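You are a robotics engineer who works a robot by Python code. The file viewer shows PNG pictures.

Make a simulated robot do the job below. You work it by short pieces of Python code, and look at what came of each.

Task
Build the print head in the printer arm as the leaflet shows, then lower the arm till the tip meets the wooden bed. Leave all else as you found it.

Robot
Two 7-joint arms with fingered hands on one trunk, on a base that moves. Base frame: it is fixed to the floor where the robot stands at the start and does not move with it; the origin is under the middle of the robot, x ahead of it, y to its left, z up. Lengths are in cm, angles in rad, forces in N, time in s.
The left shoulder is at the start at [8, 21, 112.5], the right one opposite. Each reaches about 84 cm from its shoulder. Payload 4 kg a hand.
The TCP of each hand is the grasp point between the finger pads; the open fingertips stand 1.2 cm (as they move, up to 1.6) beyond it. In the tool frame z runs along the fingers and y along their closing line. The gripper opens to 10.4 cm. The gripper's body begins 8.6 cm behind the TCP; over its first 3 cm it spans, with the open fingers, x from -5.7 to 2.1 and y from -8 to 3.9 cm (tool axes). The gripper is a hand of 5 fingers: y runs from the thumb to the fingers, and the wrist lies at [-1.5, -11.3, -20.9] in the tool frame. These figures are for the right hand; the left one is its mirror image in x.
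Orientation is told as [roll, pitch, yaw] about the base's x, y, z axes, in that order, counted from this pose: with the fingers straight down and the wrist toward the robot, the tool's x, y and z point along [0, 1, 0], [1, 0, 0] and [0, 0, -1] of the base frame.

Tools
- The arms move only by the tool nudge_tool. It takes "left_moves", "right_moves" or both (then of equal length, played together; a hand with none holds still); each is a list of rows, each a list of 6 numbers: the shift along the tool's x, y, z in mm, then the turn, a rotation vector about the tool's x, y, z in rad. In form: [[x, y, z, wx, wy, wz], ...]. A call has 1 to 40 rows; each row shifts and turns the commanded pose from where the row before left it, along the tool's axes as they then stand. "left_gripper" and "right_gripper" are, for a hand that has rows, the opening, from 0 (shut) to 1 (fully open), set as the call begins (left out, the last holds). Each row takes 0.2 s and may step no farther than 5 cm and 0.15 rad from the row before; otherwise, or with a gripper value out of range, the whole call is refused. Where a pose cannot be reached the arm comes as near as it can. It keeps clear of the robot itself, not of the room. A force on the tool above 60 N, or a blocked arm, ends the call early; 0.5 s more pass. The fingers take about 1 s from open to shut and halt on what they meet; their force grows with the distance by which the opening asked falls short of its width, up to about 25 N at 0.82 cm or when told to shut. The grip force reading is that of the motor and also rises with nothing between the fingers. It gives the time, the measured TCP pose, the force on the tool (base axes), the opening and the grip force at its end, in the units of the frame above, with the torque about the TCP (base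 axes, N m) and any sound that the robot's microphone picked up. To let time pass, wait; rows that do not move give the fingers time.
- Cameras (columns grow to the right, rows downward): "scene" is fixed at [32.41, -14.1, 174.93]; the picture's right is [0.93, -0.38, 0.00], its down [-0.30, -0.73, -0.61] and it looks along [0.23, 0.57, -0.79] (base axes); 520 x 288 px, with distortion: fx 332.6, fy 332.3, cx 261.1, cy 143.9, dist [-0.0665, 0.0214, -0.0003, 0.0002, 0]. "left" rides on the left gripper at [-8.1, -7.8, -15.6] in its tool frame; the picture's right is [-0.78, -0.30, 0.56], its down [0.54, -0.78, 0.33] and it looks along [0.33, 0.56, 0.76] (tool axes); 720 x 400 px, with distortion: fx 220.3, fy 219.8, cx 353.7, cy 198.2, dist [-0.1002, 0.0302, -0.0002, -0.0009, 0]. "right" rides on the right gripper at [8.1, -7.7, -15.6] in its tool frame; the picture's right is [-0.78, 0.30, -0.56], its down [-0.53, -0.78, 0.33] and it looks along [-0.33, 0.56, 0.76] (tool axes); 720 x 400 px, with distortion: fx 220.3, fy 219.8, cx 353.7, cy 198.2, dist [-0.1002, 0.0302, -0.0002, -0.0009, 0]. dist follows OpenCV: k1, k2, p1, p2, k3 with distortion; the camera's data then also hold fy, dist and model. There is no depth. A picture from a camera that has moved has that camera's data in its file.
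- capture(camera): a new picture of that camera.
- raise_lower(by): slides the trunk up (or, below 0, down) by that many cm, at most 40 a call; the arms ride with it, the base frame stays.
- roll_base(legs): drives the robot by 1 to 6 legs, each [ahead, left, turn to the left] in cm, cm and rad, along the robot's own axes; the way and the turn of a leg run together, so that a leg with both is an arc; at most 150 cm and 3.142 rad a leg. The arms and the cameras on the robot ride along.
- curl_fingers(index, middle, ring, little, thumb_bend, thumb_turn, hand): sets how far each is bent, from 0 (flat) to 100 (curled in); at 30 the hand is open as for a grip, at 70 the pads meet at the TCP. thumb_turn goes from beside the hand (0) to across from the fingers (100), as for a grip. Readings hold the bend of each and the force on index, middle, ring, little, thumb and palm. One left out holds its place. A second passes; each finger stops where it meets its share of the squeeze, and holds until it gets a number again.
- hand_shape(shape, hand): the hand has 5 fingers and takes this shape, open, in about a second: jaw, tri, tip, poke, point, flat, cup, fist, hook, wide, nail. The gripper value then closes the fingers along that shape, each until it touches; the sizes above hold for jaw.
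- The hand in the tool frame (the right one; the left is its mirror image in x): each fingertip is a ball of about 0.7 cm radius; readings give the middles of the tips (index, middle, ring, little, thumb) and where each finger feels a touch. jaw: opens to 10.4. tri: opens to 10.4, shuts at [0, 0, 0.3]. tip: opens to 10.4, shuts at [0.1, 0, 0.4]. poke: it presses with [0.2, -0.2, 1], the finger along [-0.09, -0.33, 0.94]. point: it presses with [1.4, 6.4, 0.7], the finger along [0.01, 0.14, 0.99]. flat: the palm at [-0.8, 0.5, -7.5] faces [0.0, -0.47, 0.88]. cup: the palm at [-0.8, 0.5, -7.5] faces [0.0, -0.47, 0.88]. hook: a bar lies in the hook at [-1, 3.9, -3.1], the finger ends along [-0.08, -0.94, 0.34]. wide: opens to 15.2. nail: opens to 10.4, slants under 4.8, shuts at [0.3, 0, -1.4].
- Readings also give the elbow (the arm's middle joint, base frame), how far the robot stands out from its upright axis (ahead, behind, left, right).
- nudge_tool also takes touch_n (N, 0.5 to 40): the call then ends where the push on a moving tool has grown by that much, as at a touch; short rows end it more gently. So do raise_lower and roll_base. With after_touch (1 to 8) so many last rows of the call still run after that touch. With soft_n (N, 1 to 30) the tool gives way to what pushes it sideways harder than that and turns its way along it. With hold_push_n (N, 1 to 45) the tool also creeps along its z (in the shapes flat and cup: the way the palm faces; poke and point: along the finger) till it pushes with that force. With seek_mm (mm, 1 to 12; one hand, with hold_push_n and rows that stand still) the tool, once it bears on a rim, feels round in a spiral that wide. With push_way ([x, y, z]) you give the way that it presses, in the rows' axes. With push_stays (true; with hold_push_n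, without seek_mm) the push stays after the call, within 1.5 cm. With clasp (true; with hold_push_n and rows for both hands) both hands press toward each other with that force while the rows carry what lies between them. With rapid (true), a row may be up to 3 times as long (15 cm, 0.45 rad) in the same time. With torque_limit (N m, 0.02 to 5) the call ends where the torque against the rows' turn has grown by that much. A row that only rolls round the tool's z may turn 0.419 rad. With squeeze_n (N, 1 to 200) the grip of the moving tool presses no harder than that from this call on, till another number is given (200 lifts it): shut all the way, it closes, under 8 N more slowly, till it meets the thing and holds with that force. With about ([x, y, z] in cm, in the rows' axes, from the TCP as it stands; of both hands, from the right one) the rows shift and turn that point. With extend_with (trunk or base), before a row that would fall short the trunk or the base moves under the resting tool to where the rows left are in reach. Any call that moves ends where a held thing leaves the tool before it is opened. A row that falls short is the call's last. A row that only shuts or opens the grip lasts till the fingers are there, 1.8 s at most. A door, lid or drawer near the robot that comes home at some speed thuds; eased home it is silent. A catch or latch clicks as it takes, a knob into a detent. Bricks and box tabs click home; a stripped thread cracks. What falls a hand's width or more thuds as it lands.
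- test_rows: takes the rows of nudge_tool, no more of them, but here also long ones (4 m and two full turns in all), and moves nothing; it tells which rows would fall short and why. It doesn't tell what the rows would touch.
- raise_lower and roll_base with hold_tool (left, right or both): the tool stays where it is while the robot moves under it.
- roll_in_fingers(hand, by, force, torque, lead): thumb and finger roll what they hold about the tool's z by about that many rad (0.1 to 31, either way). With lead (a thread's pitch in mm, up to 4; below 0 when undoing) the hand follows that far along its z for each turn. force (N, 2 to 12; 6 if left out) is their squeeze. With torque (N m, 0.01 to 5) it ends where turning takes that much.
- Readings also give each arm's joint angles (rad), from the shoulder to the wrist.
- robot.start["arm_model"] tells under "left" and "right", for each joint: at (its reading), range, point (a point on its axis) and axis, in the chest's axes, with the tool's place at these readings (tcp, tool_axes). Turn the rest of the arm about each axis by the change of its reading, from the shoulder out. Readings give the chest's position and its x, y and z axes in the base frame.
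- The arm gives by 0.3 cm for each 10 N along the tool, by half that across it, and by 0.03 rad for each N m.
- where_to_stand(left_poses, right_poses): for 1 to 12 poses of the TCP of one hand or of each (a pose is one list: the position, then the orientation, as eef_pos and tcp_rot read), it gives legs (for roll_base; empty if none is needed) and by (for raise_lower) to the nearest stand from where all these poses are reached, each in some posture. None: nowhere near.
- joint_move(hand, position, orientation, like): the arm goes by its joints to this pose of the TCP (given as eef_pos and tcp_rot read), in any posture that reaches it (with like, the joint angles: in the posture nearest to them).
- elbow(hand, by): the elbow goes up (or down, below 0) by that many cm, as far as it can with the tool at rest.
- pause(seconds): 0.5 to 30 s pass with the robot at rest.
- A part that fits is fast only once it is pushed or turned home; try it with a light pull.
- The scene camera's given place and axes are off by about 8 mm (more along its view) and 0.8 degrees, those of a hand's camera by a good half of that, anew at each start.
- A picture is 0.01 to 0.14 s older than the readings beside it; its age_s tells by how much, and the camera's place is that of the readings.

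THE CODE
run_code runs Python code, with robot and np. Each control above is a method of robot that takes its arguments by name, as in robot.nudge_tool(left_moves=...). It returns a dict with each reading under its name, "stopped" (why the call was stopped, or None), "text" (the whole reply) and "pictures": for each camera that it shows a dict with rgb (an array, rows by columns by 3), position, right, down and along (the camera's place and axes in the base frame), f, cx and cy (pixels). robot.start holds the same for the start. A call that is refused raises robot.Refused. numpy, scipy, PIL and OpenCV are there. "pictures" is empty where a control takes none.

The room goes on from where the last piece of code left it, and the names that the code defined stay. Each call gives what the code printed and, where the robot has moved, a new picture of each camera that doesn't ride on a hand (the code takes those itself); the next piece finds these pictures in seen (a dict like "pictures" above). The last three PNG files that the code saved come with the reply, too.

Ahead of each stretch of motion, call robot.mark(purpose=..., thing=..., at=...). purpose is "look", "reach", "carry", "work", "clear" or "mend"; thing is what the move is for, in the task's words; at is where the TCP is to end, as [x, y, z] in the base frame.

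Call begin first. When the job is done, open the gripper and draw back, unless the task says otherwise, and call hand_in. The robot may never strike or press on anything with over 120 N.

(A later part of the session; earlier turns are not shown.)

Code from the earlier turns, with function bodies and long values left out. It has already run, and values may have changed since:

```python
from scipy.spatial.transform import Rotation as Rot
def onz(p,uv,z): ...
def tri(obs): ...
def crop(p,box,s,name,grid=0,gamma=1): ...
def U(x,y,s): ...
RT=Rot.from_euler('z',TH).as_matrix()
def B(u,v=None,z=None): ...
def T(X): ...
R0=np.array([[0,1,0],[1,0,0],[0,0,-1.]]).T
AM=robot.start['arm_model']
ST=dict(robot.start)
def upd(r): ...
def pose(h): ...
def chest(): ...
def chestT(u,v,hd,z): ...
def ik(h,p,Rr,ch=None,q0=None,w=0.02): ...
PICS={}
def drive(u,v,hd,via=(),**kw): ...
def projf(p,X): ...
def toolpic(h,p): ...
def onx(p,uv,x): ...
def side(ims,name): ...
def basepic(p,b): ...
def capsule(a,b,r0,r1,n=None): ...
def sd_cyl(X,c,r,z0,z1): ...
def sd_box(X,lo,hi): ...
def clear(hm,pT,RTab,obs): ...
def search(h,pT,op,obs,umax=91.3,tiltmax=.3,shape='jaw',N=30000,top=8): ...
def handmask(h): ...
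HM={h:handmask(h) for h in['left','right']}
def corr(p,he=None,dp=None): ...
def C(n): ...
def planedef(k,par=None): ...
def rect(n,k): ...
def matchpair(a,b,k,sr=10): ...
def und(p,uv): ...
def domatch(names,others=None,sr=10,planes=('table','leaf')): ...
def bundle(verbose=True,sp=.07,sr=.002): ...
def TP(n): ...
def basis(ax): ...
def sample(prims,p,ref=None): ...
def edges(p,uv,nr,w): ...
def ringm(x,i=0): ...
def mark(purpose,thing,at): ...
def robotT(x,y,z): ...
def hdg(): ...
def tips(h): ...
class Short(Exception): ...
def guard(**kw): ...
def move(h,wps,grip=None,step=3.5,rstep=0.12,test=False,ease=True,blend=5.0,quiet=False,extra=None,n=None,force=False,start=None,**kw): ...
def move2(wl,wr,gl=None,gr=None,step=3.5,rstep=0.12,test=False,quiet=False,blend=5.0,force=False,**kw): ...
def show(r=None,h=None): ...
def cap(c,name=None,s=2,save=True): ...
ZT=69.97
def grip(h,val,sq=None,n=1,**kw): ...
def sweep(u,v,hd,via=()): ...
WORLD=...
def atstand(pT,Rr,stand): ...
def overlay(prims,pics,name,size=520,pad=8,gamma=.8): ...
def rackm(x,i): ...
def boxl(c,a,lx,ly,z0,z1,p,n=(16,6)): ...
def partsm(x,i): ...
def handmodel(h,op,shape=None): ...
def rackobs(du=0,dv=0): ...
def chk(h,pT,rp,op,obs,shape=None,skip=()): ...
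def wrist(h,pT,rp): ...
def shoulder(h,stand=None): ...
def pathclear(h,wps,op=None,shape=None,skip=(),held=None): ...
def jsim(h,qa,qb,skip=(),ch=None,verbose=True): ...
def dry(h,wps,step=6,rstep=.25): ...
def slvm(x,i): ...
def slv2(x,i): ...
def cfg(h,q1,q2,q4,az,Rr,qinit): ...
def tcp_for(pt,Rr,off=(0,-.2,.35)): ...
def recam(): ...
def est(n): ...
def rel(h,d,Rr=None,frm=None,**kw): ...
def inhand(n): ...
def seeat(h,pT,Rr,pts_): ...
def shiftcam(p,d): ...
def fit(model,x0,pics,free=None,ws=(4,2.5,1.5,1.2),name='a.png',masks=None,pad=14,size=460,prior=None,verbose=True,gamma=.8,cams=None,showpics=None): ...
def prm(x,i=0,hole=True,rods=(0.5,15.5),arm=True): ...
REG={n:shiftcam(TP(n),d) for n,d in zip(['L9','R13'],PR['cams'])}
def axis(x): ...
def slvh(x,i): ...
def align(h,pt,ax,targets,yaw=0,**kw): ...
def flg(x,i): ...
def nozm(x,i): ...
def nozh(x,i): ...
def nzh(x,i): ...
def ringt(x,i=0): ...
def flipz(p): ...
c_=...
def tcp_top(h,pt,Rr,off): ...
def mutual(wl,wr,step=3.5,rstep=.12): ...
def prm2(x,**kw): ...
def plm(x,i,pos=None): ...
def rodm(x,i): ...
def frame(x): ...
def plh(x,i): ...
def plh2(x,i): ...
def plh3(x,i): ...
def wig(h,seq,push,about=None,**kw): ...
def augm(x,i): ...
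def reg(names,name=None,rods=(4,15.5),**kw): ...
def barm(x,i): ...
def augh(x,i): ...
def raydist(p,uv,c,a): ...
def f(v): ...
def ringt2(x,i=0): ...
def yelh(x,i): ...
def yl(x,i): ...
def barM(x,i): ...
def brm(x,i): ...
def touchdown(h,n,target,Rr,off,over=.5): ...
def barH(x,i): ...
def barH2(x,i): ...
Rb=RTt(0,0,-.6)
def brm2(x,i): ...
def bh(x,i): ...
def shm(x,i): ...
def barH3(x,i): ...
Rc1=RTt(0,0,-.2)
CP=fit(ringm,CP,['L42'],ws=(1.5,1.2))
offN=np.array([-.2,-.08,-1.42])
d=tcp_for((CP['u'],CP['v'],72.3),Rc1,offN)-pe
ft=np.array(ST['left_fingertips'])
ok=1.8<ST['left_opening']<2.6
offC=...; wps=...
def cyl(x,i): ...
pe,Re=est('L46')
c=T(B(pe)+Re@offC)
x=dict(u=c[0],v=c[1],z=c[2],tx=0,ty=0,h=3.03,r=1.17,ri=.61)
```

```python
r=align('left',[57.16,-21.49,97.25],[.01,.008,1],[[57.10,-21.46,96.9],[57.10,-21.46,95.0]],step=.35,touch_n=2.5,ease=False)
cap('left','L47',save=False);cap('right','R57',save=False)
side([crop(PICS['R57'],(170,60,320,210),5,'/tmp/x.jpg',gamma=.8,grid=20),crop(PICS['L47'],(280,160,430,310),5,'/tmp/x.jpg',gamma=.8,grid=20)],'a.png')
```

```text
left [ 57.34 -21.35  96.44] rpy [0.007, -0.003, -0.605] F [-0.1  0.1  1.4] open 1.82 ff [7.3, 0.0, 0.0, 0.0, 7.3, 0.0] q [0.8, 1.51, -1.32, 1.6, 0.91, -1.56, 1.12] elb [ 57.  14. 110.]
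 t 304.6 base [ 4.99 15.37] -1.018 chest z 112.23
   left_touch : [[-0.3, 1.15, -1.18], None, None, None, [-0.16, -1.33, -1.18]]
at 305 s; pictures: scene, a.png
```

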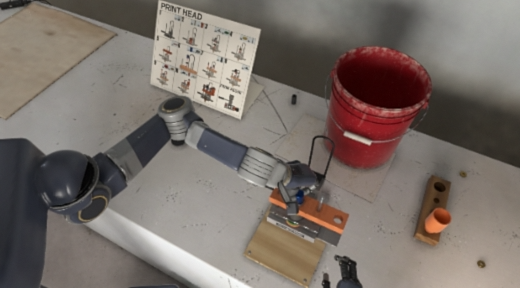

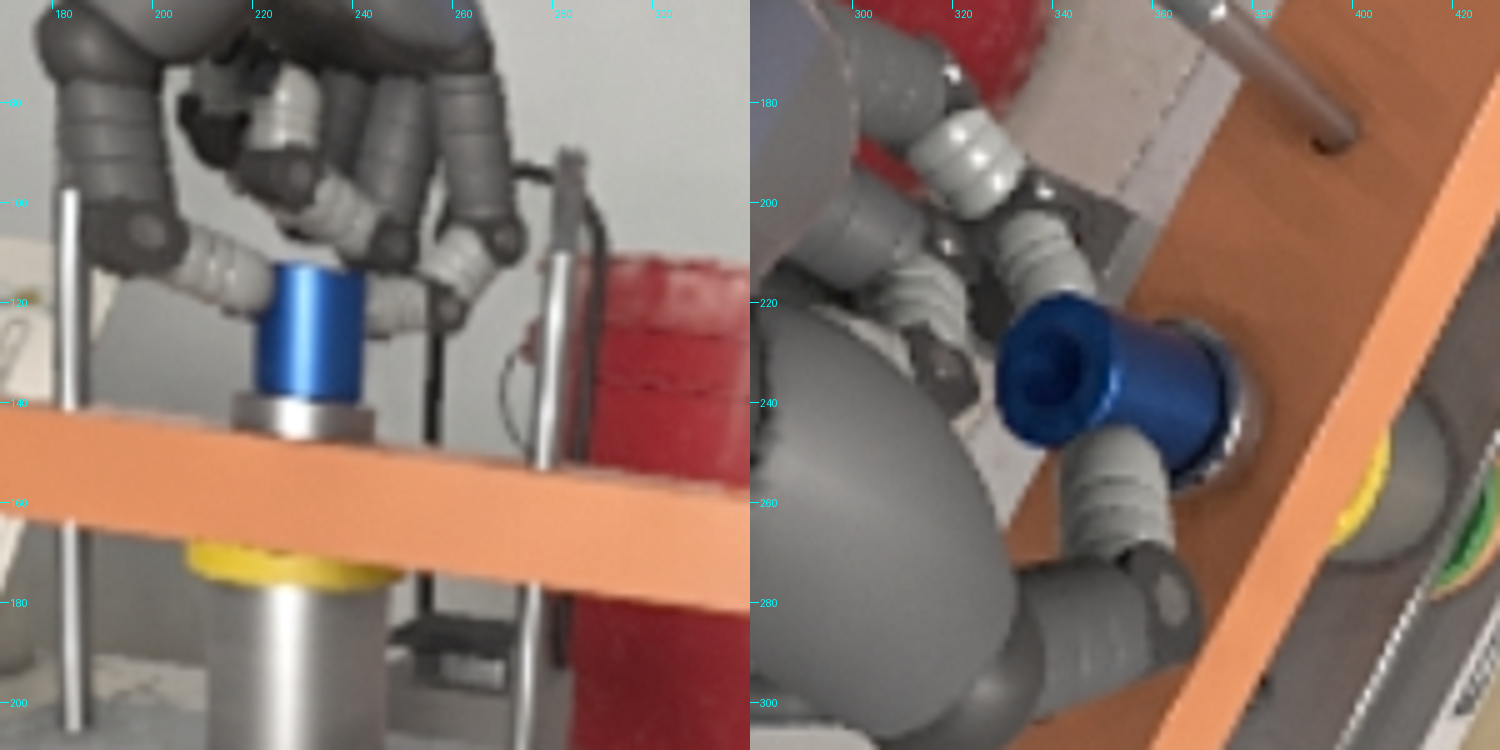

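```python
print({k:v for k,v in ST.items() if 'left_' not in k and 'right_' not in k and k not in('text','pictures')})
print(np.array(AM['left']['range']))
cap('scene','S5',save=False)
c0=np.array([113.1,2.8,ZT])
ims=[];names=[]
for n,p in PICS.items():
    try: q=TP(n)
    except Exception as e: continue
    d=c0+[0,0,2]-q['position']
    if d@q['along']<=0.3*np.linalg.norm(d): continue
    uv=projf(q,np.array([c0+[0,0,2]]))[0];H,W=p['rgb'].shape[:2]
    if 5<uv[0]<W-5 and 2<uv[1]<H-5:
        if n[0]!='S' and not HM[p['cam']][int(uv[1]),int(uv[0])]: continue
        names.append((round(np.linalg.norm(d)),n,uv.round()))
names.sort(key=lambda t:t[0]);print(names[:24])
side([crop(PICS[n],(int(uv[0])-15,int(uv[1])-15,int(uv[0])+15,int(uv[1])+15),6,'/tmp/x.jpg',grid=10) for _,n,uv in names[:8]],'a.png')
```

```text
{'stopped': None, 'time_s': 304.6, 'trunk travel left (down, up)': [-49.9, 34.1], 'robot x, y, heading': [-6.23, 14.91, -0.308], 'stands out': [71.8, 27.0, 51.2, 29.5], 'chest position': [-5.27, 14.57, 112.23], 'chest axes': [[0.9516, -0.3073, -0.0033], [0.3073, 0.9516, -0.001], [0.0035, 0.0, 1.0]], 'arm_model': {'left': {'at': [1.24966, 1.10654, -0.5407, 1.96123, 1.11858, -2.01219, 0.15062], 'range': [[-1.8675, 1.8675], [-1.15192, 2.16421], [-2.56563, 2.56563], [0.03491, 2.56563], [-2.86234, 2.86234], [-2.00713, 2.00713], [-3.00197, 3.00197]], 'point': [[7.8, 20.8, 7.06], [7.81, 20.81, 0.06], [10.36, 28.45, -3.95], [15.09, 45.88, -14.85], [18.47, 42.84, -6.17], [27.74, 40.03, 11.78], [31.97, 40.04, 6.2]], 'axis': [[-0.0017, -0.0017, 1.0], [0.9489, -0.3157, 0.0011], [-0.283, -0.8492, 0.4459], [0.7415, -0.4886, -0.4598], [-0.4548, 0.1378, -0.8799], [-0.1197, -0.9885, -0.0929], [-0.6036, -0.0019, 0.7973]], 'slides': [False, False, False, False, False, False, False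], 'tcp': [39.14, 38.57, -9.12], 'tool_axes': [[0.0001, 1.0, 0.0024], [1.0, -0.0001, 0.0023], [0.0023, 0.0024, -1.0]]}, 'right': {'at': [-1.34408, 0.86184, 0.59219, 2.15199, -1.03166, -2.01167, -0.07837], 'range': [[-1.8675, 1.8675], [-1.15192, 2.16421], [-2.56563, 2.56563], [0.03491, 2.56563], [-2.86234, 2.86234], [-2.00713, 2.00713], [-3.00197, 3.00197]], 'point': [[7.8, -21.2, 6.99], [7.81, -21.19, -0.01], [9.36, -14.52, -5.86], [11.63, 0.23, -20.76], [15.04, -2.14, -11.88], [24.45, -3.62, 6.17], [28.67, -3.61, 0.59]], 'axis': [[0.0017, 0.0017, -1.0], [0.9744, -0.2247, 0.0013], [0.1717, 0.7408, -0.6494], [0.7275, -0.5398, -0.4235], [0.461, -0.0725, 0.8844], [-0.0626, -0.9968, -0.0491], [0.6039, 0.0013, -0.7971]], 'slides': [False, False, False, False, False, False, False], 'tcp': [35.85, -2.09, -14.72], 'tool_axes': [[0.0003, 1.0, 0.0019], [1.0, -0.0003, 0.0026], [0.0026, 0.0019, -1.0]]}}, "left joints allow a turn about the tool's z of": [2.443, -1.92], "right joints allow a turn about the tool's z of": [2.618, -0.175], 'right hand out of reach, approached as far as the arm can': 'row 1', 'stopped in row 9 (left hand)': "the force on the tool changed by as much as was asked; the commanded pose now lies on the row's line, as far along as the tool got", 'cut short': 'leg 2', 'stopped in row 13 (right hand)': "the force on the tool changed by as much as was asked; the commanded pose now lies on the row's line, as far along as the tool got", 'stopped in row 21 (right hand)': "the force on the tool changed by as much as was asked; the commanded pose now lies on the row's line, as far along as the tool got", 'stopped in row 8 (left hand)': "the force on the tool changed by as much as was asked; the commanded pose now lies on the row's line, as far along as the tool got", 'stopped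 in row 6 (right hand)': "the force on the tool changed by as much as was asked; the commanded pose now lies on the row's line, as far along as the tool got", 'stopped in row 27 (right hand)': "the force on the tool changed by as much as was asked; the commanded pose now lies on the row's line, as far along as the tool got", 'stopped in row 18 (right hand)': "the force on the tool changed by as much as was asked; the commanded pose now lies on the row's line, as far along as the tool got", 'stopped in row 7 (right hand)': "the force on the tool changed by as much as was asked; the commanded pose now lies on the row's line, as far along as the tool got", 'stopped in row 11 (right hand)': "the force on the tool changed by as much as was asked; the commanded pose now lies on the row's line, as far along as the tool got", 'stopped in row 3 (left hand)': "the force on the tool changed by as much as was asked; the commanded pose now lies on the row's line, as far along as the tool got"}
[[-1.87  1.87]
 [-1.15  2.16]
 [-2.57  2.57]
 [ 0.03  2.57]
 [-2.86  2.86]
 [-2.01  2.01]
 [-3.    3.  ]]
[(46, 'LF3', array([692., 255.])), (59, 'L2', array([436.,  30.])), (72, 'R15', array([307.,   7.])), (73, 'R13', array([299.,  19.])), (73, 'R18', array([300.,  20.])), (75, 'R36', array([305.,  15.])), (76, 'R17', array([290.,  33.])), (76, 'R26', array([282.,  34.])), (76, 'R31', array([297.,  40.])), (76, 'R39', array([302.,  10.])), (77, 'L3', array([319.,  26.])), (77, 'L5', array([293.,   4.])), (77, 'L6', array([300.,  15.])), (78, 'L15', array([284., 137.])), (78, 'L16', array([280., 133.])), (79, 'R25', array([276.,  48.])), (79, 'R30', array([287.,  54.])), (79, 'L38', array([194., 150.])), (79, 'L39', array([182., 144.])), (80, 'R24', array([275.,  51.])), (80, 'R29', array([281.,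  52.])), (80, 'L37', array([209., 152.])), (81, 'R7', array([420., 101.])), (81, 'R23', array([276.,  59.]))]
at 305 s; pictures: a.png
```

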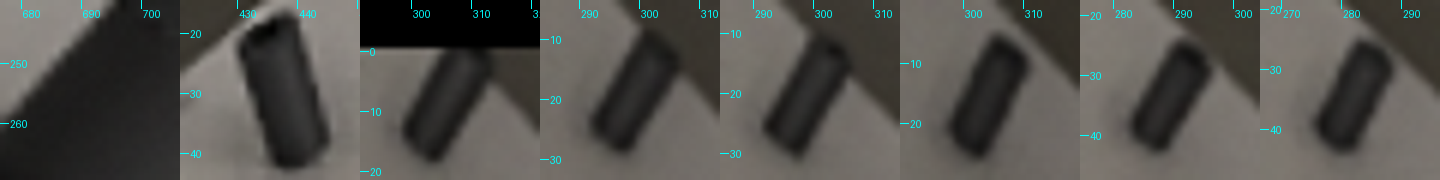

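```python
def spm(x,i):
    c0=(x['u'],x['v'],ZT);c1=(x['u'],x['v'],ZT+x['h'])
    return [('circ',c1,x['r'],'far'),('circ',c0,x['r'],'near'),('side',c0,c1,x['r'])]
SP=fit(spm,dict(u=113.1,v=2.8,h=4.4,r=.9),['L2','R13','R17','R26','R31','L15','L37','L38','L42','R7','S5'],ws=(2.5,1.5,1.2),cams=(.1,.003),name='a.png',size=140,pad=5)
crop(PICS['L37'],(420,230,720,400),4,'b.png',gamma=.6,grid=20)
for uv in [(487,365),(488,380),(540,312),(600,312),(650,322),(700,338)]: print(uv,[onz(TP('L37'),uv,z)[:2] for z in(10,20,30)])
```

```text
u 112.40±0.10, v 2.66±0.06, h 4.28±0.03, r 0.95±0.01 | med 0.12 px
  cam offsets [[0.01, -0.01, -0.01, 0.18, -0.02, -0.0], [-0.01, 0.01, -0.02, 0.06, 1.19, 0.86], [-0.02, -0.0, -0.0, -0.37, 1.0, 0.11], [-0.01, 0.02, 0.0, 0.71, 0.57, 1.07], [-0.0, -0.01, 0.02, -0.02, -0.73, -0.48], [-0.0, 0.02, -0.01, 0.42, 0.39, 1.38], [0.0, 0.02, 0.01, 0.23, -0.53, 1.11], [0.01, 0.0, 0.0, 0.01, -0.09, -0.02], [0.01, -0.04, 0.06, -2.01, -2.38, -1.27], [0.01, -0.01, -0.05, -2.97, 1.47, -1.12], [-0.0, 0.0, 0.0, 0.16, 0.37, 0.26]]
(487, 365) [array([32.08, 19.45]), array([32.58, 16.69]), array([33.09, 13.92])]
(488, 380) [array([30.36, 22.7 ]), array([31.08, 19.54]), array([31.8 , 16.37])]
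(540, 312) [array([27.08, -1.14]), array([28.2 , -1.38]), array([29.32, -1.62])]
(600, 312) [array([17.57, -8.22]), array([19.86, -7.59]), array([22.14, -6.96])]
(650, 322) [array([ 11.49, -10.99]), array([ 14.53, -10.02]), array([17.56, -9.05])]
(700, 338) [array([  7.1, -12.1]), array([ 10.67, -11.  ]), array([14.25, -9.89])]
at 305 s; pictures: a.png, b.png
```

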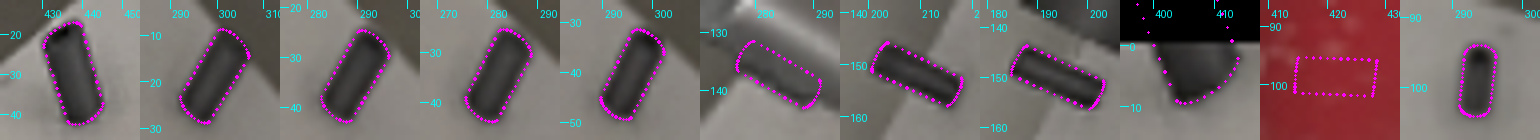

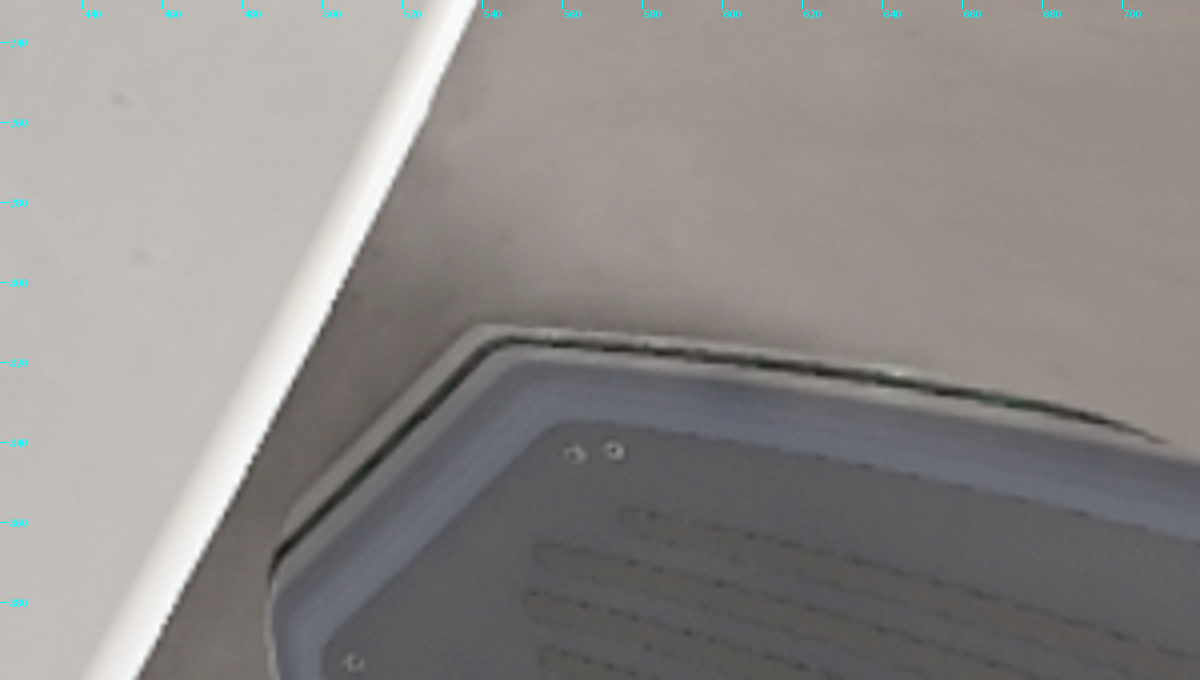

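```python
def Rside(h,t,psi,q=0,flip=False):
    """tool z points along heading psi, t below horizontal; closing line horizontal; little finger down (flip: index down); q rolls about z"""
    z=np.array([np.cos(psi)*np.cos(t),np.sin(psi)*np.cos(t),-np.sin(t)]);y=np.array([-np.sin(psi),np.cos(psi),0])*(1 if h=='left' else -1)*(-1 if flip else 1)
    return RT@np.stack([np.cross(y,z),y,z],1)@Rot.from_euler('z',q).as_matrix()
print('leaflet corner',onz(TP('L42'),U(820,226,2),ZT),onz(TP('L42'),U(680,368,2),ZT))
WORLD['coup']=('c',(57.09,-21.45),1.2,95.2,98.3);WORLD.pop('blue',None)
sp=np.array([112.4,2.66,73.45]);offT=np.array([-.1,-.15,.35])
for flip in(False,True):
  for t in np.arange(.2,.75,.1):
    best=None
    for psi in np.arange(-1.0,1.0,.02):
        Rr=Rside('left',t,psi,flip=flip);p=tcp_for(sp,Rr,offT);w=p+T(Rr@[1.5,-11.3,-20.9]);d=np.linalg.norm(w[:2]-[31.1,8])
        if best is None or d<best[0]: best=(d,psi,p,w,Rr)
    d,psi,p,w,Rr=best;print(flip,round(t,2),'psi %.2f d %.1f'%(psi,d),w,chk('left',p,Rr,4.5,WORLD,'tip'))
```

```text
leaflet corner [93.29 18.53 69.97] [93.21 31.58 69.97]
False 0.2 psi -0.56 d 57.6 [88.56  4.44 76.1 ] {'table': -1.2}
False 0.3 psi -0.56 d 57.9 [88.88  4.25 78.2 ] {'table': -0.7}
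False 0.4 psi -0.58 d 58.4 [89.4   4.4  80.25] {'table': -0.2}
False 0.5 psi -0.58 d 59.1 [90.05  3.97 82.23] {'table': 0.4}
False 0.6 psi -0.60 d 59.9 [90.88  3.87 84.13] {'table': 0.9}
False 0.7 psi -0.64 d 60.9 [91.88  4.04 85.92] {'table': 1.5}
True 0.2 psi 0.44 d 58.1 [89.1   4.01 79.24] {'table': -3.7, 'bucket': 1.8}
True 0.3 psi 0.44 d 58.7 [89.71  4.3  81.26] {'table': -1.9, 'bucket': 1.9}
True 0.4 psi 0.46 d 59.5 [90.47  4.24 83.2 ] {'table': 0.0, 'bucket': 1.9}
True 0.5 psi 0.50 d 60.4 [91.36  3.87 85.04] {'table': 1.9, 'bucket': 1.8}
True 0.6 psi 0.52 d 61.4 [92.42  4.07 86.77] {'table': 2.7, 'bucket': 1.9}
True 0.7 psi 0.56 d 62.6 [93.58  4.02 88.36] {'table': 2.7, 'bucket': 2.0}
at 305 s; pictures: none, as the robot has not moved
```

```python
sp=np.array([112.4,2.66,73.5])
for q in(-.2,-.1,0,.1,.2):
  for t in(.45,.5,.55,.6):
    best=None
    for psi in np.arange(-1.0,0,.02):
        Rr=Rside('left',t,psi,q);p=tcp_for(sp,Rr,offT);w=p+T(Rr@[1.5,-11.3,-20.9]);d=np.linalg.norm(w[:2]-[30.8,7.6])
        if best is None or d<best[0]: best=(d,psi,p,w,Rr)
    d,psi,p,w,Rr=best
    qq,e,el,wr=ik('left',B(p),Rr,ch=chestT(10.0,15.4,-1.571,85),q0=[1.5,1.4,0,.5,0,-.5,0])
    print(q,round(t,2),'psi %.2f d %.1f'%(psi,d),w,chk('left',p,Rr,4.0,WORLD,'tip'),'yz %.2f'%Rr[2,1],round(e,2),qq,el)
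pp_,RR_=tcp_for(sp,Rside('left',.5,-.58),offT),Rside('left',.5,-.58)
def rpyB(Rr): return Rot.from_matrix(Rr@R0.T).as_euler('xyz') if 'R0' in globals() else None
```

```text
-0.2 0.45 psi -0.60 d 59.8 [90.49  4.02 83.33] {'table': -0.1} yz -0.18 0.0 [ 1.51  1.5  -0.09  0.08 -0.26 -0.52  1.82] [60.55  6.07 80.96]
-0.2 0.5 psi -0.62 d 60.2 [90.94  4.16 84.26] {'table': 0.2} yz -0.17 0.27 [ 1.52  1.53 -0.1   0.04 -0.21 -0.54  1.76] [60.67  6.14 81.94]
-0.2 0.55 psi -0.62 d 60.7 [91.4   3.84 85.16] {'table': 0.5} yz -0.17 0.68 [ 1.51  1.54 -0.1   0.04 -0.23 -0.58  1.74] [60.7   5.98 82.29]
-0.2 0.6 psi -0.64 d 61.2 [91.91  3.9  86.03] {'table': 0.8} yz -0.16 1.1 [ 1.51  1.55 -0.08  0.04 -0.23 -0.61  1.68] [60.73  5.97 82.6 ]
-0.1 0.45 psi -0.58 d 59.4 [90.05  3.85 82.31] {'table': -0.0} yz -0.09 0.0 [ 1.51  1.43 -0.    0.18 -0.38 -0.5   1.78] [60.19  5.73 78.99]
-0.1 0.5 psi -0.60 d 59.8 [90.46  4.03 83.27] {'table': 0.3} yz -0.09 0.0 [ 1.52  1.49 -0.09  0.09 -0.27 -0.5   1.73] [60.53  6.1  80.82]
-0.1 0.55 psi -0.62 d 60.2 [90.91  4.17 84.2 ] {'table': 0.6} yz -0.09 0.25 [ 1.52  1.53 -0.12  0.04 -0.22 -0.52  1.67] [60.67  6.18 81.92]
-0.1 0.6 psi -0.62 d 60.7 [91.37  3.85 85.1 ] {'table': 0.9} yz -0.08 0.65 [ 1.51  1.54 -0.11  0.04 -0.23 -0.56  1.65] [60.7   6.02 82.27]
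0 0.45 psi -0.58 d 59.0 [89.7  4.2 81.3] {'table': 0.1} yz 0.00 0.0 [ 1.5   1.38  0.08  0.24 -0.45 -0.44  1.68] [59.85  5.44 77.6 ]
0 0.5 psi -0.58 d 59.4 [90.05  3.97 82.28] {'table': 0.4} yz 0.00 0.0 [ 1.51  1.43 -0.01  0.18 -0.39 -0.48  1.68] [60.19  5.81 78.94]
0 0.55 psi -0.60 d 59.8 [90.46  4.16 83.24] {'table': 0.7} yz 0.00 0.0 [ 1.52  1.49 -0.09  0.09 -0.28 -0.48  1.63] [60.53  6.18 80.76]
0 0.6 psi -0.60 d 60.2 [90.88  3.87 84.18] {'table': 1.0} yz 0.00 0.24 [ 1.51  1.53 -0.14  0.04 -0.24 -0.51  1.61] [60.67  6.1  81.92]
0.1 0.45 psi -0.56 d 58.7 [89.38  4.18 80.31] {'table': 0.3} yz 0.09 0.0 [ 1.49  1.35  0.14  0.28 -0.54 -0.39  1.63] [59.53  5.05 76.54]
0.1 0.5 psi -0.56 d 59.0 [89.69  3.99 81.31] {'table': 0.6} yz 0.09 0.0 [ 1.5   1.38  0.05  0.24 -0.47 -0.43  1.63] [59.86  5.49 77.6 ]
0.1 0.55 psi -0.58 d 59.4 [90.07  4.22 82.3 ] {'table': 0.9} yz 0.09 0.0 [ 1.51  1.43 -0.01  0.18 -0.38 -0.45  1.56] [60.2   5.93 78.96]
0.1 0.6 psi -0.58 d 59.8 [90.46  3.96 83.27] {'table': 1.2} yz 0.08 0.0 [ 1.52  1.49 -0.12  0.09 -0.3  -0.47  1.56] [60.53  6.15 80.81]
0.2 0.45 psi -0.54 d 58.4 [89.12  4.24 79.34] {'table': 0.6} yz 0.18 0.0 [ 1.48  1.32  0.2   0.31 -0.63 -0.33  1.59] [59.23  4.62 75.73]
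0.2 0.5 psi -0.54 d 58.7 [89.39  4.08 80.37] {'table': 0.8} yz 0.17 0.0 [ 1.5   1.35  0.11  0.28 -0.55 -0.38  1.57] [59.55  5.15 76.57]
0.2 0.55 psi -0.54 d 59.0 [89.71  3.89 81.38] {'table': 1.1} yz 0.17 0.0 [ 1.5   1.39  0.03  0.24 -0.48 -0.42  1.55] [59.88  5.57 77.67]
0.2 0.6 psi -0.56 d 59.4 [90.09  4.12 82.38] {'table': 1.4} yz 0.16 0.0 [ 1.52  1.44 -0.03  0.18 -0.38 -0.44  1.48] [60.23  5.98 79.08]
at 305 s; pictures: none, as the robot has not moved
```

```python
def bum(x,i):
    c0=(x['u'],x['v'],ZT);c1=(x['u'],x['v'],x['z'])
    return [('circ',c1,x['r1'],'far' if i!=1 else 'near'),('circ',c0,x['r0'],'near'),('side',c0,(x['u'],x['v'],x['z']-6),(x['r0'],x['r2']))]
BU=fit(bum,dict(u=108,v=-21.5,z=102,r1=15,r0=11.5,r2=14),['L33','R48','S5'],ws=(8,5,3,2,1.5),name='a.png',size=500,gamma=.7)
side([crop(PICS['L33'],(250,0,440,170),4,'/tmp/x.jpg',grid=20,gamma=.7),crop(PICS['S5'],(280,30,450,200),4,'/tmp/x.jpg',grid=20,gamma=.7)],'b.png')
```

```text
u 102.79±0.13, v -24.91±0.04, z 103.82±0.07, r1 15.36±0.15, r0 9.55±0.09, r2 10.46±0.07 | med 0.34 px
at 305 s; pictures: a.png, b.png
```

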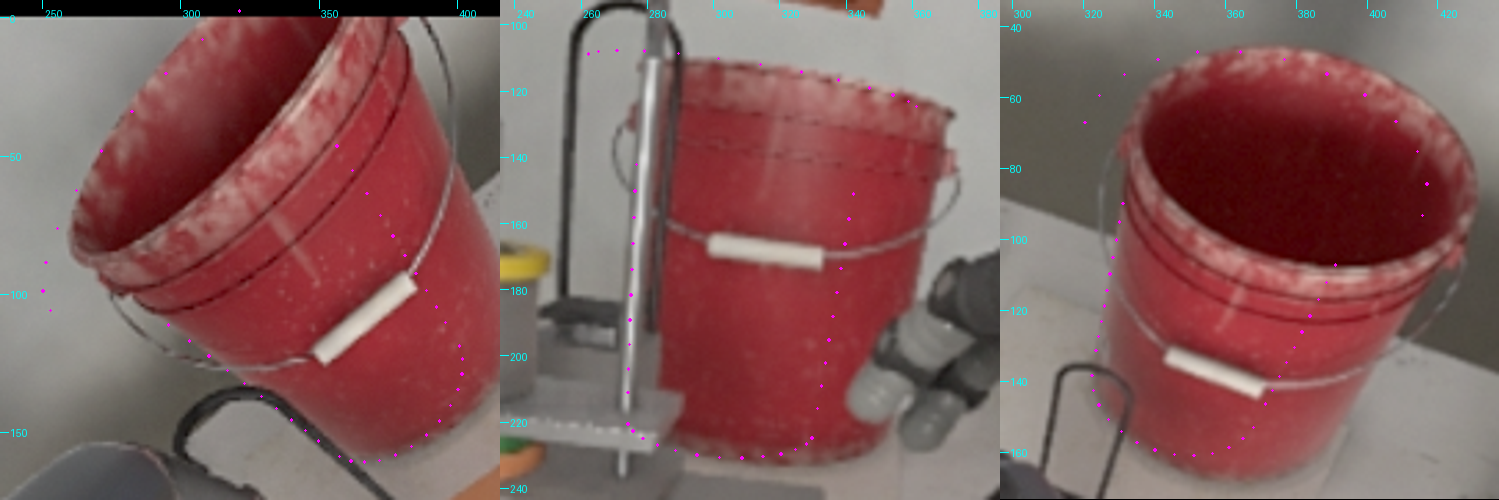

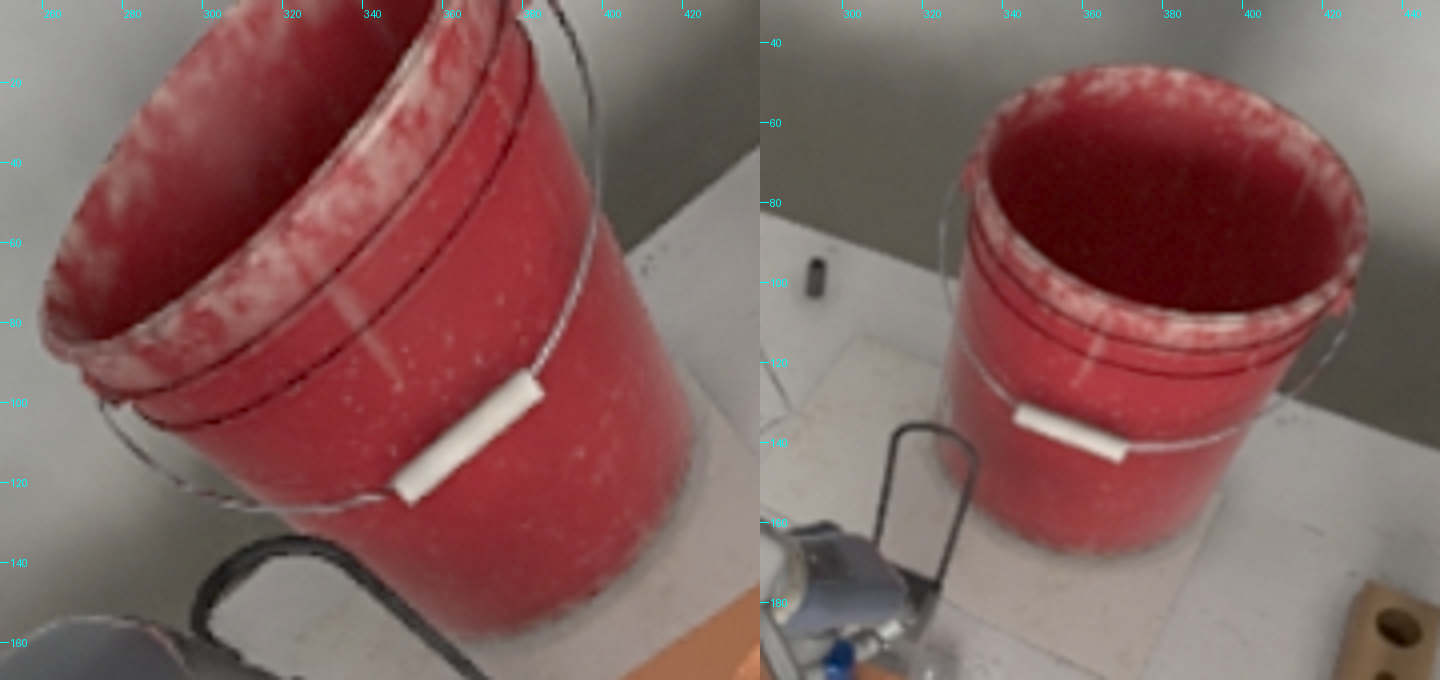

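```python
BU=fit(bum,dict(u=105,v=-28,z=103,r1=13.5,r0=12,r2=13),['L33','R48','S5'],ws=(10,8,5,3,2,1.5),name='a.png',size=500,gamma=.7,prior=dict(u=10,v=10,z=10))
print(tri([(TP('L33'),(274.5,99)),(TP('S5'),(329,74)),(TP('R48'),(273.5,128))]))
```

```text
u 105.55±0.08, v -28.83±0.03, z 104.09±0.04, r1 14.73±0.08, r0 13.92±0.06, r2 14.73±0.05 | med 0.33 px
(array([103.49, -12.52,  99.23]), array([0.22, 0.24, 0.06]))
at 305 s; pictures: a.png
```

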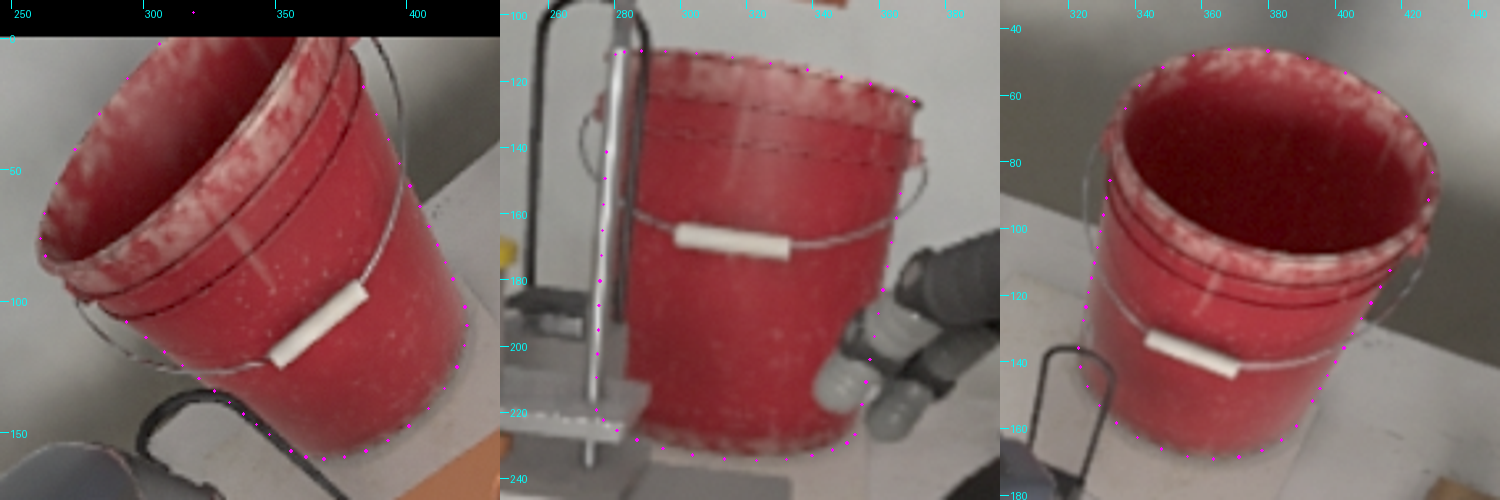

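```python
WORLD['bucket']=('c',(105.5,-28.8),16.5,70,104.3);WORLD['leaflet']=('b',(93,18.5,70),(122,68,103))
Rs=Rside('left',.5,-.55,.15)
mark('clear','blue coupler',(57.3,-21.3,105))
wps=[((57.3,-21.3,106),Rb),((66,-4,109),Rot.from_matrix([Rb,Rs]).mean([.75,.25]).as_matrix()),((103,3.3,101),Rs)]
c=pathclear('left',wps,op=3.8,shape='nail',skip=('bar','brg','shaft','coup'));print(dry('left',wps))
print(sweep(10,15.4,-1.571))
if c>.5:
    r=rel('left',[[0,0,.05]],grip=.37,n=3,quiet=True);print(ST['left_opening'])
    mark('reach','far black spacer',(112.1,3,73.7))
    r=move('left',wps)
    cap('left','L48');cap('right','R58',save=False)
    side([crop(PICS['R58'],(130,60,380,300),2.5,'/tmp/x.jpg',gamma=.8),crop(robot.start['pictures']['scene'],(0,0,520,288),1.6,'/tmp/x.jpg')],'a.png')
```

```text
clearance (cm, at share of path): {'rodL': (2.0, 0.01)}
(12, 'every row is in reach')
base u range 5.0..10.0 {'rodL': 1.9, 'rodR': -1.3, 'arm': 10.5, 'tab': 8.4, 'beam': 11.9, 'cable': 9.1, 'stack': 9.7, 'plate': 8.9, 'barrel': 3.5, 'shaft': 0.2, 'yel': 3.5, 'bar': 1.0, 'brg': 0.1, 'coup': -0.4}
(np.float64(-1.257325765751763), np.float64(10.000000000000002))
3.79
left [102.88   3.51 100.84] rpy [-1.066, -0.134, 0.952] F [ 0.4 -0.2  0.4] open 3.79 ff [0.0, 0.1, 0.0, 0.0, 0.0, 0.1] q [1.04, 1.26, -0.9, 0.73, -0.09, -0.82, 2.15] elb [ 56.  21. 102.]
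 t 311.4 base [ 4.99 15.37] -1.018 chest z 112.29
at 311 s; pictures: scene, L48.png, a.png
```

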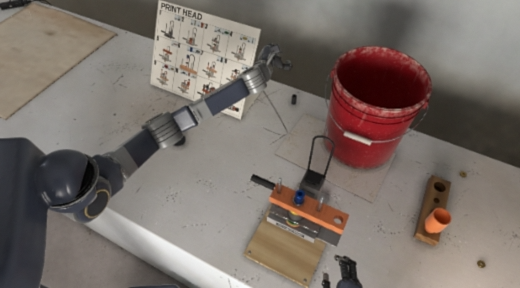

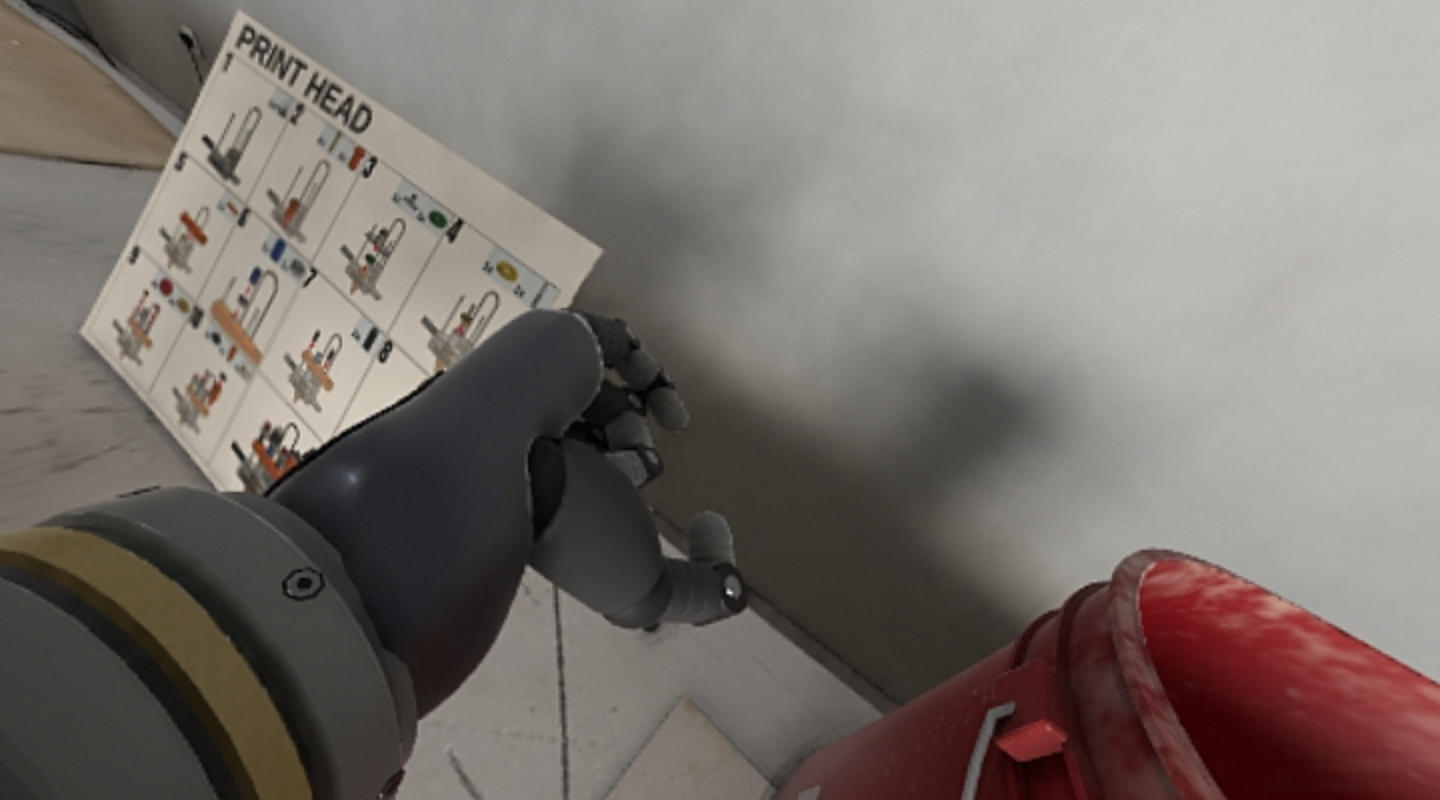

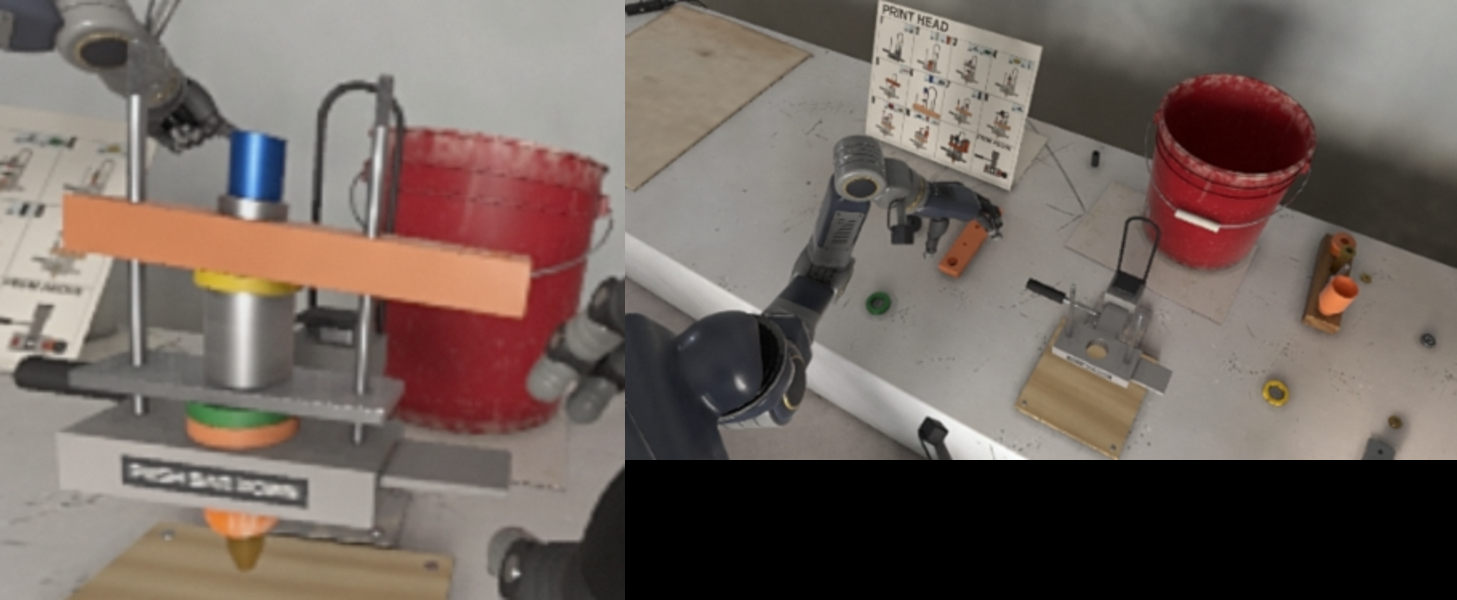

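```python
r=drive(9.9,15.4,-1.571,hold_tool='left')
print(r['text'][:500]);show(r,'left');show(r,'right')
```

```text
STOPPED: stopped in leg 1: the robot was blocked (the scanner: something stands in the base's way); the commanded pose is now the measured one
left [103.01   3.97 101.1 ] rpy [-1.066, -0.134, 0.956] F [ 0.   0.  -0.6] open 3.79 ff [0.0, 0.0, 0.1, 0.0, 0.0, 0.0] q [1.71, 1.11, -0.84, 1.07, -0.02, -0.86, 1.94] elb [56. 19. 98.]
right [ 26.85 -48.25  88.56] rpy [0.698, -0.738, -0.739] F [ 0.5  0.5 -0.2] open 4.41 ff [0.1, 0.0, 0.1, 0.0, 0.0, 0.1] q [-0.43, 1.27, 1.84, 0.6, -0.03, -1.42, -1.48] elb [  7. -19. 104.]
 t 317.8 base [ 8.8 15.3] -1.423 chest z 112.45
   stops so far : 1
   stopped in leg 1 : the robot was blocked (the scanner: something stands in the base's way); the commanded pose is now the measured one
time_s: 317.8
left_eef_pos: [75.53, 70.15, 101.1]
left_tcp_rot: [-1.066, -0.134, 1.666]
left_force: [0.0, 0.0, -0.6]
left_moment: [-0.04, 0.03, 0.02]
left_opening: 3.79
left_finger_force: 0.0
left_shape: nail
left_bend: [66.0, 93.0, 95.0, 96.0, 45.0, 100.0]
left_finger forces: [0.0, 0.0, 0.1, 0.0, 0.0, 0.0]
left_fingertips: [[-0.17, 2.64, -1.42], [0.87, -0.44, -4.72], [2.44, -0.71, -5.54], [3.63, -0.8, -6.23], [-0.13, -2.78, -1.56]]
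left_joint angles: [1.71, 1.11, -0.843, 1.066, -0.023, -0.859, 
STOPPED: stopped in leg 1: the robot was blocked (the scanner: something stands in the base's way); the commanded pose is now the measured one
left [103.01   3.97 101.1 ] rpy [-1.066, -0.134, 0.956] F [ 0.   0.  -0.6] open 3.79 ff [0.0, 0.0, 0.1, 0.0, 0.0, 0.0] q [1.71, 1.11, -0.84, 1.07, -0.02, -0.86, 1.94] elb [56. 19. 98.]
 t 317.8 base [ 8.8 15.3] -1.423 chest z 112.45
   stops so far : 1
   stopped in leg 1 : the robot was blocked (the scanner: something stands in the base's way); the commanded pose is now the measured one
STOPPED: stopped in leg 1: the robot was blocked (the scanner: something stands in the base's way); the commanded pose is now the measured one
right [ 26.85 -48.25  88.56] rpy [0.698, -0.738, -0.739] F [ 0.5  0.5 -0.2] open 4.41 ff [0.1, 0.0, 0.1, 0.0, 0.0, 0.1] q [-0.43, 1.27, 1.84, 0.6, -0.03, -1.42, -1.48] elb [  7. -19. 104.]
 t 317.8 base [ 8.8 15.3] -1.423 chest z 112.45
   stops so far : 1
   stopped in leg 1 : the robot was blocked (the scanner: something stands in the base's way); the commanded pose is now the measured one
at 318 s; pictures: scene
```

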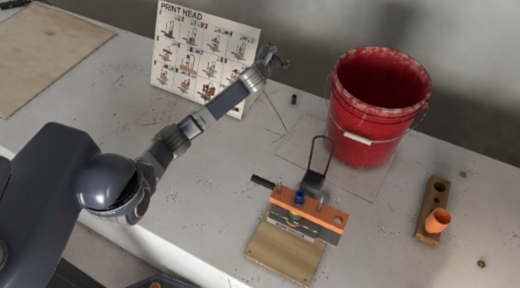

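```python
sh=T(shoulder('left')) if np.ndim(shoulder('left'))==1 else None
c_,Cm=chest();sh=T(c_+Cm@[7.8,20.8,0]);print(sh)
best=None
for psi in np.arange(-1.0,0,.01):
    Rr=Rside('left',.5,psi,.15);p=tcp_for(sp,Rr,offT);w=p+T(Rr@[1.5,-11.3,-20.9]);d=np.linalg.norm(w[:2]-sh[:2])
    if best is None or d<best[0]: best=(d,psi,p,w,Rr)
d,psi,pS,w,Rs=best;print(d,psi,pS,w)
print(ik('left',B(pS),Rs,ch=(c_-[0,0,26],Cm)))
wps=[((pS[0]-1.2,pS[1]+.2,99),Rs)]
print(dry('left',wps),ik('left',B(wps[0][0]),Rs))
r=upd(robot.hand_shape(shape='tip',hand='left'))
r=move('left',wps,grip=.45)
print(ST['left_fingertips'])
```

```text
Traceback (most recent call last):
  File "code139", line 1, in <module>
    sh=T(shoulder('left')) if np.ndim(shoulder('left'))==1 else None
       ~^^^^^^^^^^^^^^^^^^
  File "code4", line 6, in T
    def T(X): return np.array(X,float)@RT
                     ~~~~~~~~~~~~~~~~~^~~
ValueError: matmul: Input operand 1 has a mismatch in its core dimension 0, with gufunc signature (n?,k),(k,m?)->(n?,m?) (size 3 is different from 2)
at 318 s; pictures: none, as the robot has not moved
```

```python
c_,Cm=chest();sh=T(c_+Cm@[7.8,20.8,0]);print(sh)
best=None
for psi in np.arange(-1.0,0,.01):
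    Rr=Rside('left',.5,psi,.15);p=tcp_for(sp,Rr,offT);w=p+T(Rr@[1.5,-11.3,-20.9]);d=np.linalg.norm(w[:2]-sh[:2])
    if best is None or d<best[0]: best=(d,psi,p,w,Rr)
d,psi,pS,w,Rs=best;print(d,psi,pS,w)
k=ik('left',B(pS),Rs,ch=(c_-[0,0,26],Cm));print(k)
wps=[((pS[0]-1.2,pS[1]+.2,99),Rs)]
print(dry('left',wps),ik('left',B(wps[0][0]),Rs))
if k[1]<.1:
    r=upd(robot.hand_shape(shape='tip',hand='left'))
    r=move('left',wps,grip=.45)
    print(ST['left_fingertips'])
```

```text
[ 30.88  10.21 112.39]
58.95967020903957 -0.5799999999999996 [112.2    2.98  73.6 ] [89.59  4.71 80.84]
(array([ 1.41,  1.4 , -0.79,  0.22,  0.06, -0.39,  1.9 ]), np.float64(0.00010097059142239259), array([60.22, 11.2 , 79.88]), array([89.55,  4.69, 80.84]))
(2, 'every row is in reach') (array([ 1.48,  1.33, -0.81,  0.4 ,  0.04, -0.47,  1.93]), np.float64(5.384979293551937e-05), array([ 59.54,  13.14, 103.81]), array([ 88.35,   4.89, 106.24]))
left [111.04   3.28  98.82] rpy [-1.068, -0.127, 0.923] F [-0.4  0.3 -0.2] open 5.01 ff [0.0, 0.0, 0.0, 0.1, 0.0, 0.1] q [1.49, 1.31, -0.78, 0.43, 0.03, -0.49, 1.92] elb [ 59.  13. 103.]
 t 320.8 base [ 8.8 15.3] -1.423 chest z 112.45
   stops so far : 1
[[-0.01, 3.11, 0.42], [0.87, -0.44, -4.72], [2.44, -0.71, -5.54], [3.63, -0.8, -6.23], [-0.07, -3.35, 0.33]]
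at 321 s; pictures: scene
```

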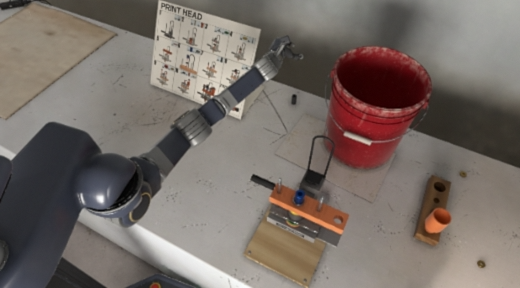

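```python
p,Rr=pose('right');hm=handmodel('right',4.4);X=T(p+hm[:,:3]@Rr.T);um=(X[:,0]+hm[:,3]).max();print('right hand max u',um)
if um<34:
    r=upd(robot.raise_lower(by=-19.5));show(r,'left')
    cap('left','L49')
```

```text
right hand max u 30.13688863675398
left [111.     3.21  79.5 ] rpy [-1.068, -0.127, 0.925] F [-0.7  0.2  0.1] open 4.63 ff [0.0, 0.0, 0.1, 0.1, 0.1, 0.0] q [1.49, 1.32, -0.82, 0.42, 0.04, -0.48, 1.94] elb [59. 13. 84.]
 t 323.6 base [ 8.8 15.3] -1.423 chest z 92.94
   stops so far : 1
at 324 s; pictures: scene, L49.png
```

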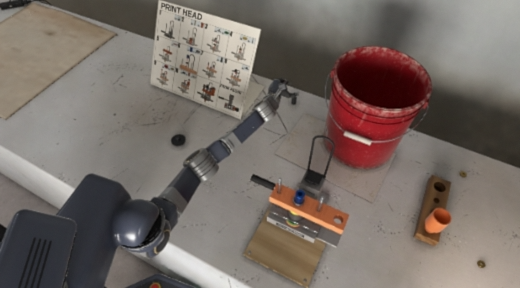

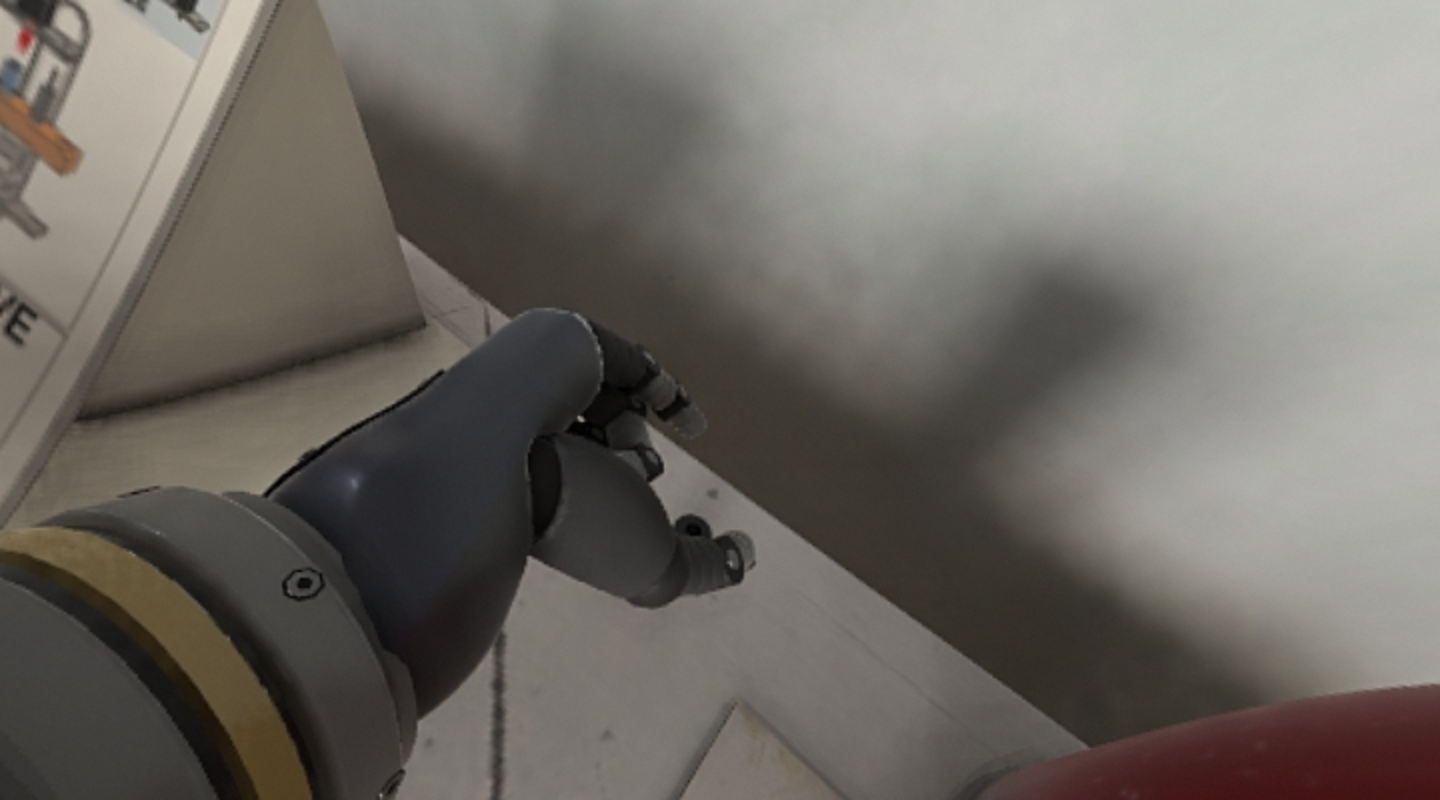

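```python
c=onz(TP('L49'),U(693,527,2),ZT+4.28);print(c,est('L49')[0])
def spt(x,i): 
    c1=(x['u'],x['v'],ZT+x['h']);return [('circ',c1,x['r'],'far'),('circ',c1,x['ri'],'full')]
x=fit(spt,dict(u=c[0],v=c[1],h=4.28,r=.95,ri=.45),['L49'],free=['u','v','ri','r'],ws=(2,1.5,1.2),name='a.png',size=700,gamma=.5,pad=20)
print(projf(TP('L49'),np.array([[112.4,2.66,74.25]])))
```

```text
[112.68   2.68  74.25] [111.     3.27  79.45]
u 112.55±0.02, v 2.58±0.01, ri 0.37±0.01, r 0.95±0.02 | med 0.07 px
[[344.99 265.03]]
at 324 s; pictures: a.png
```

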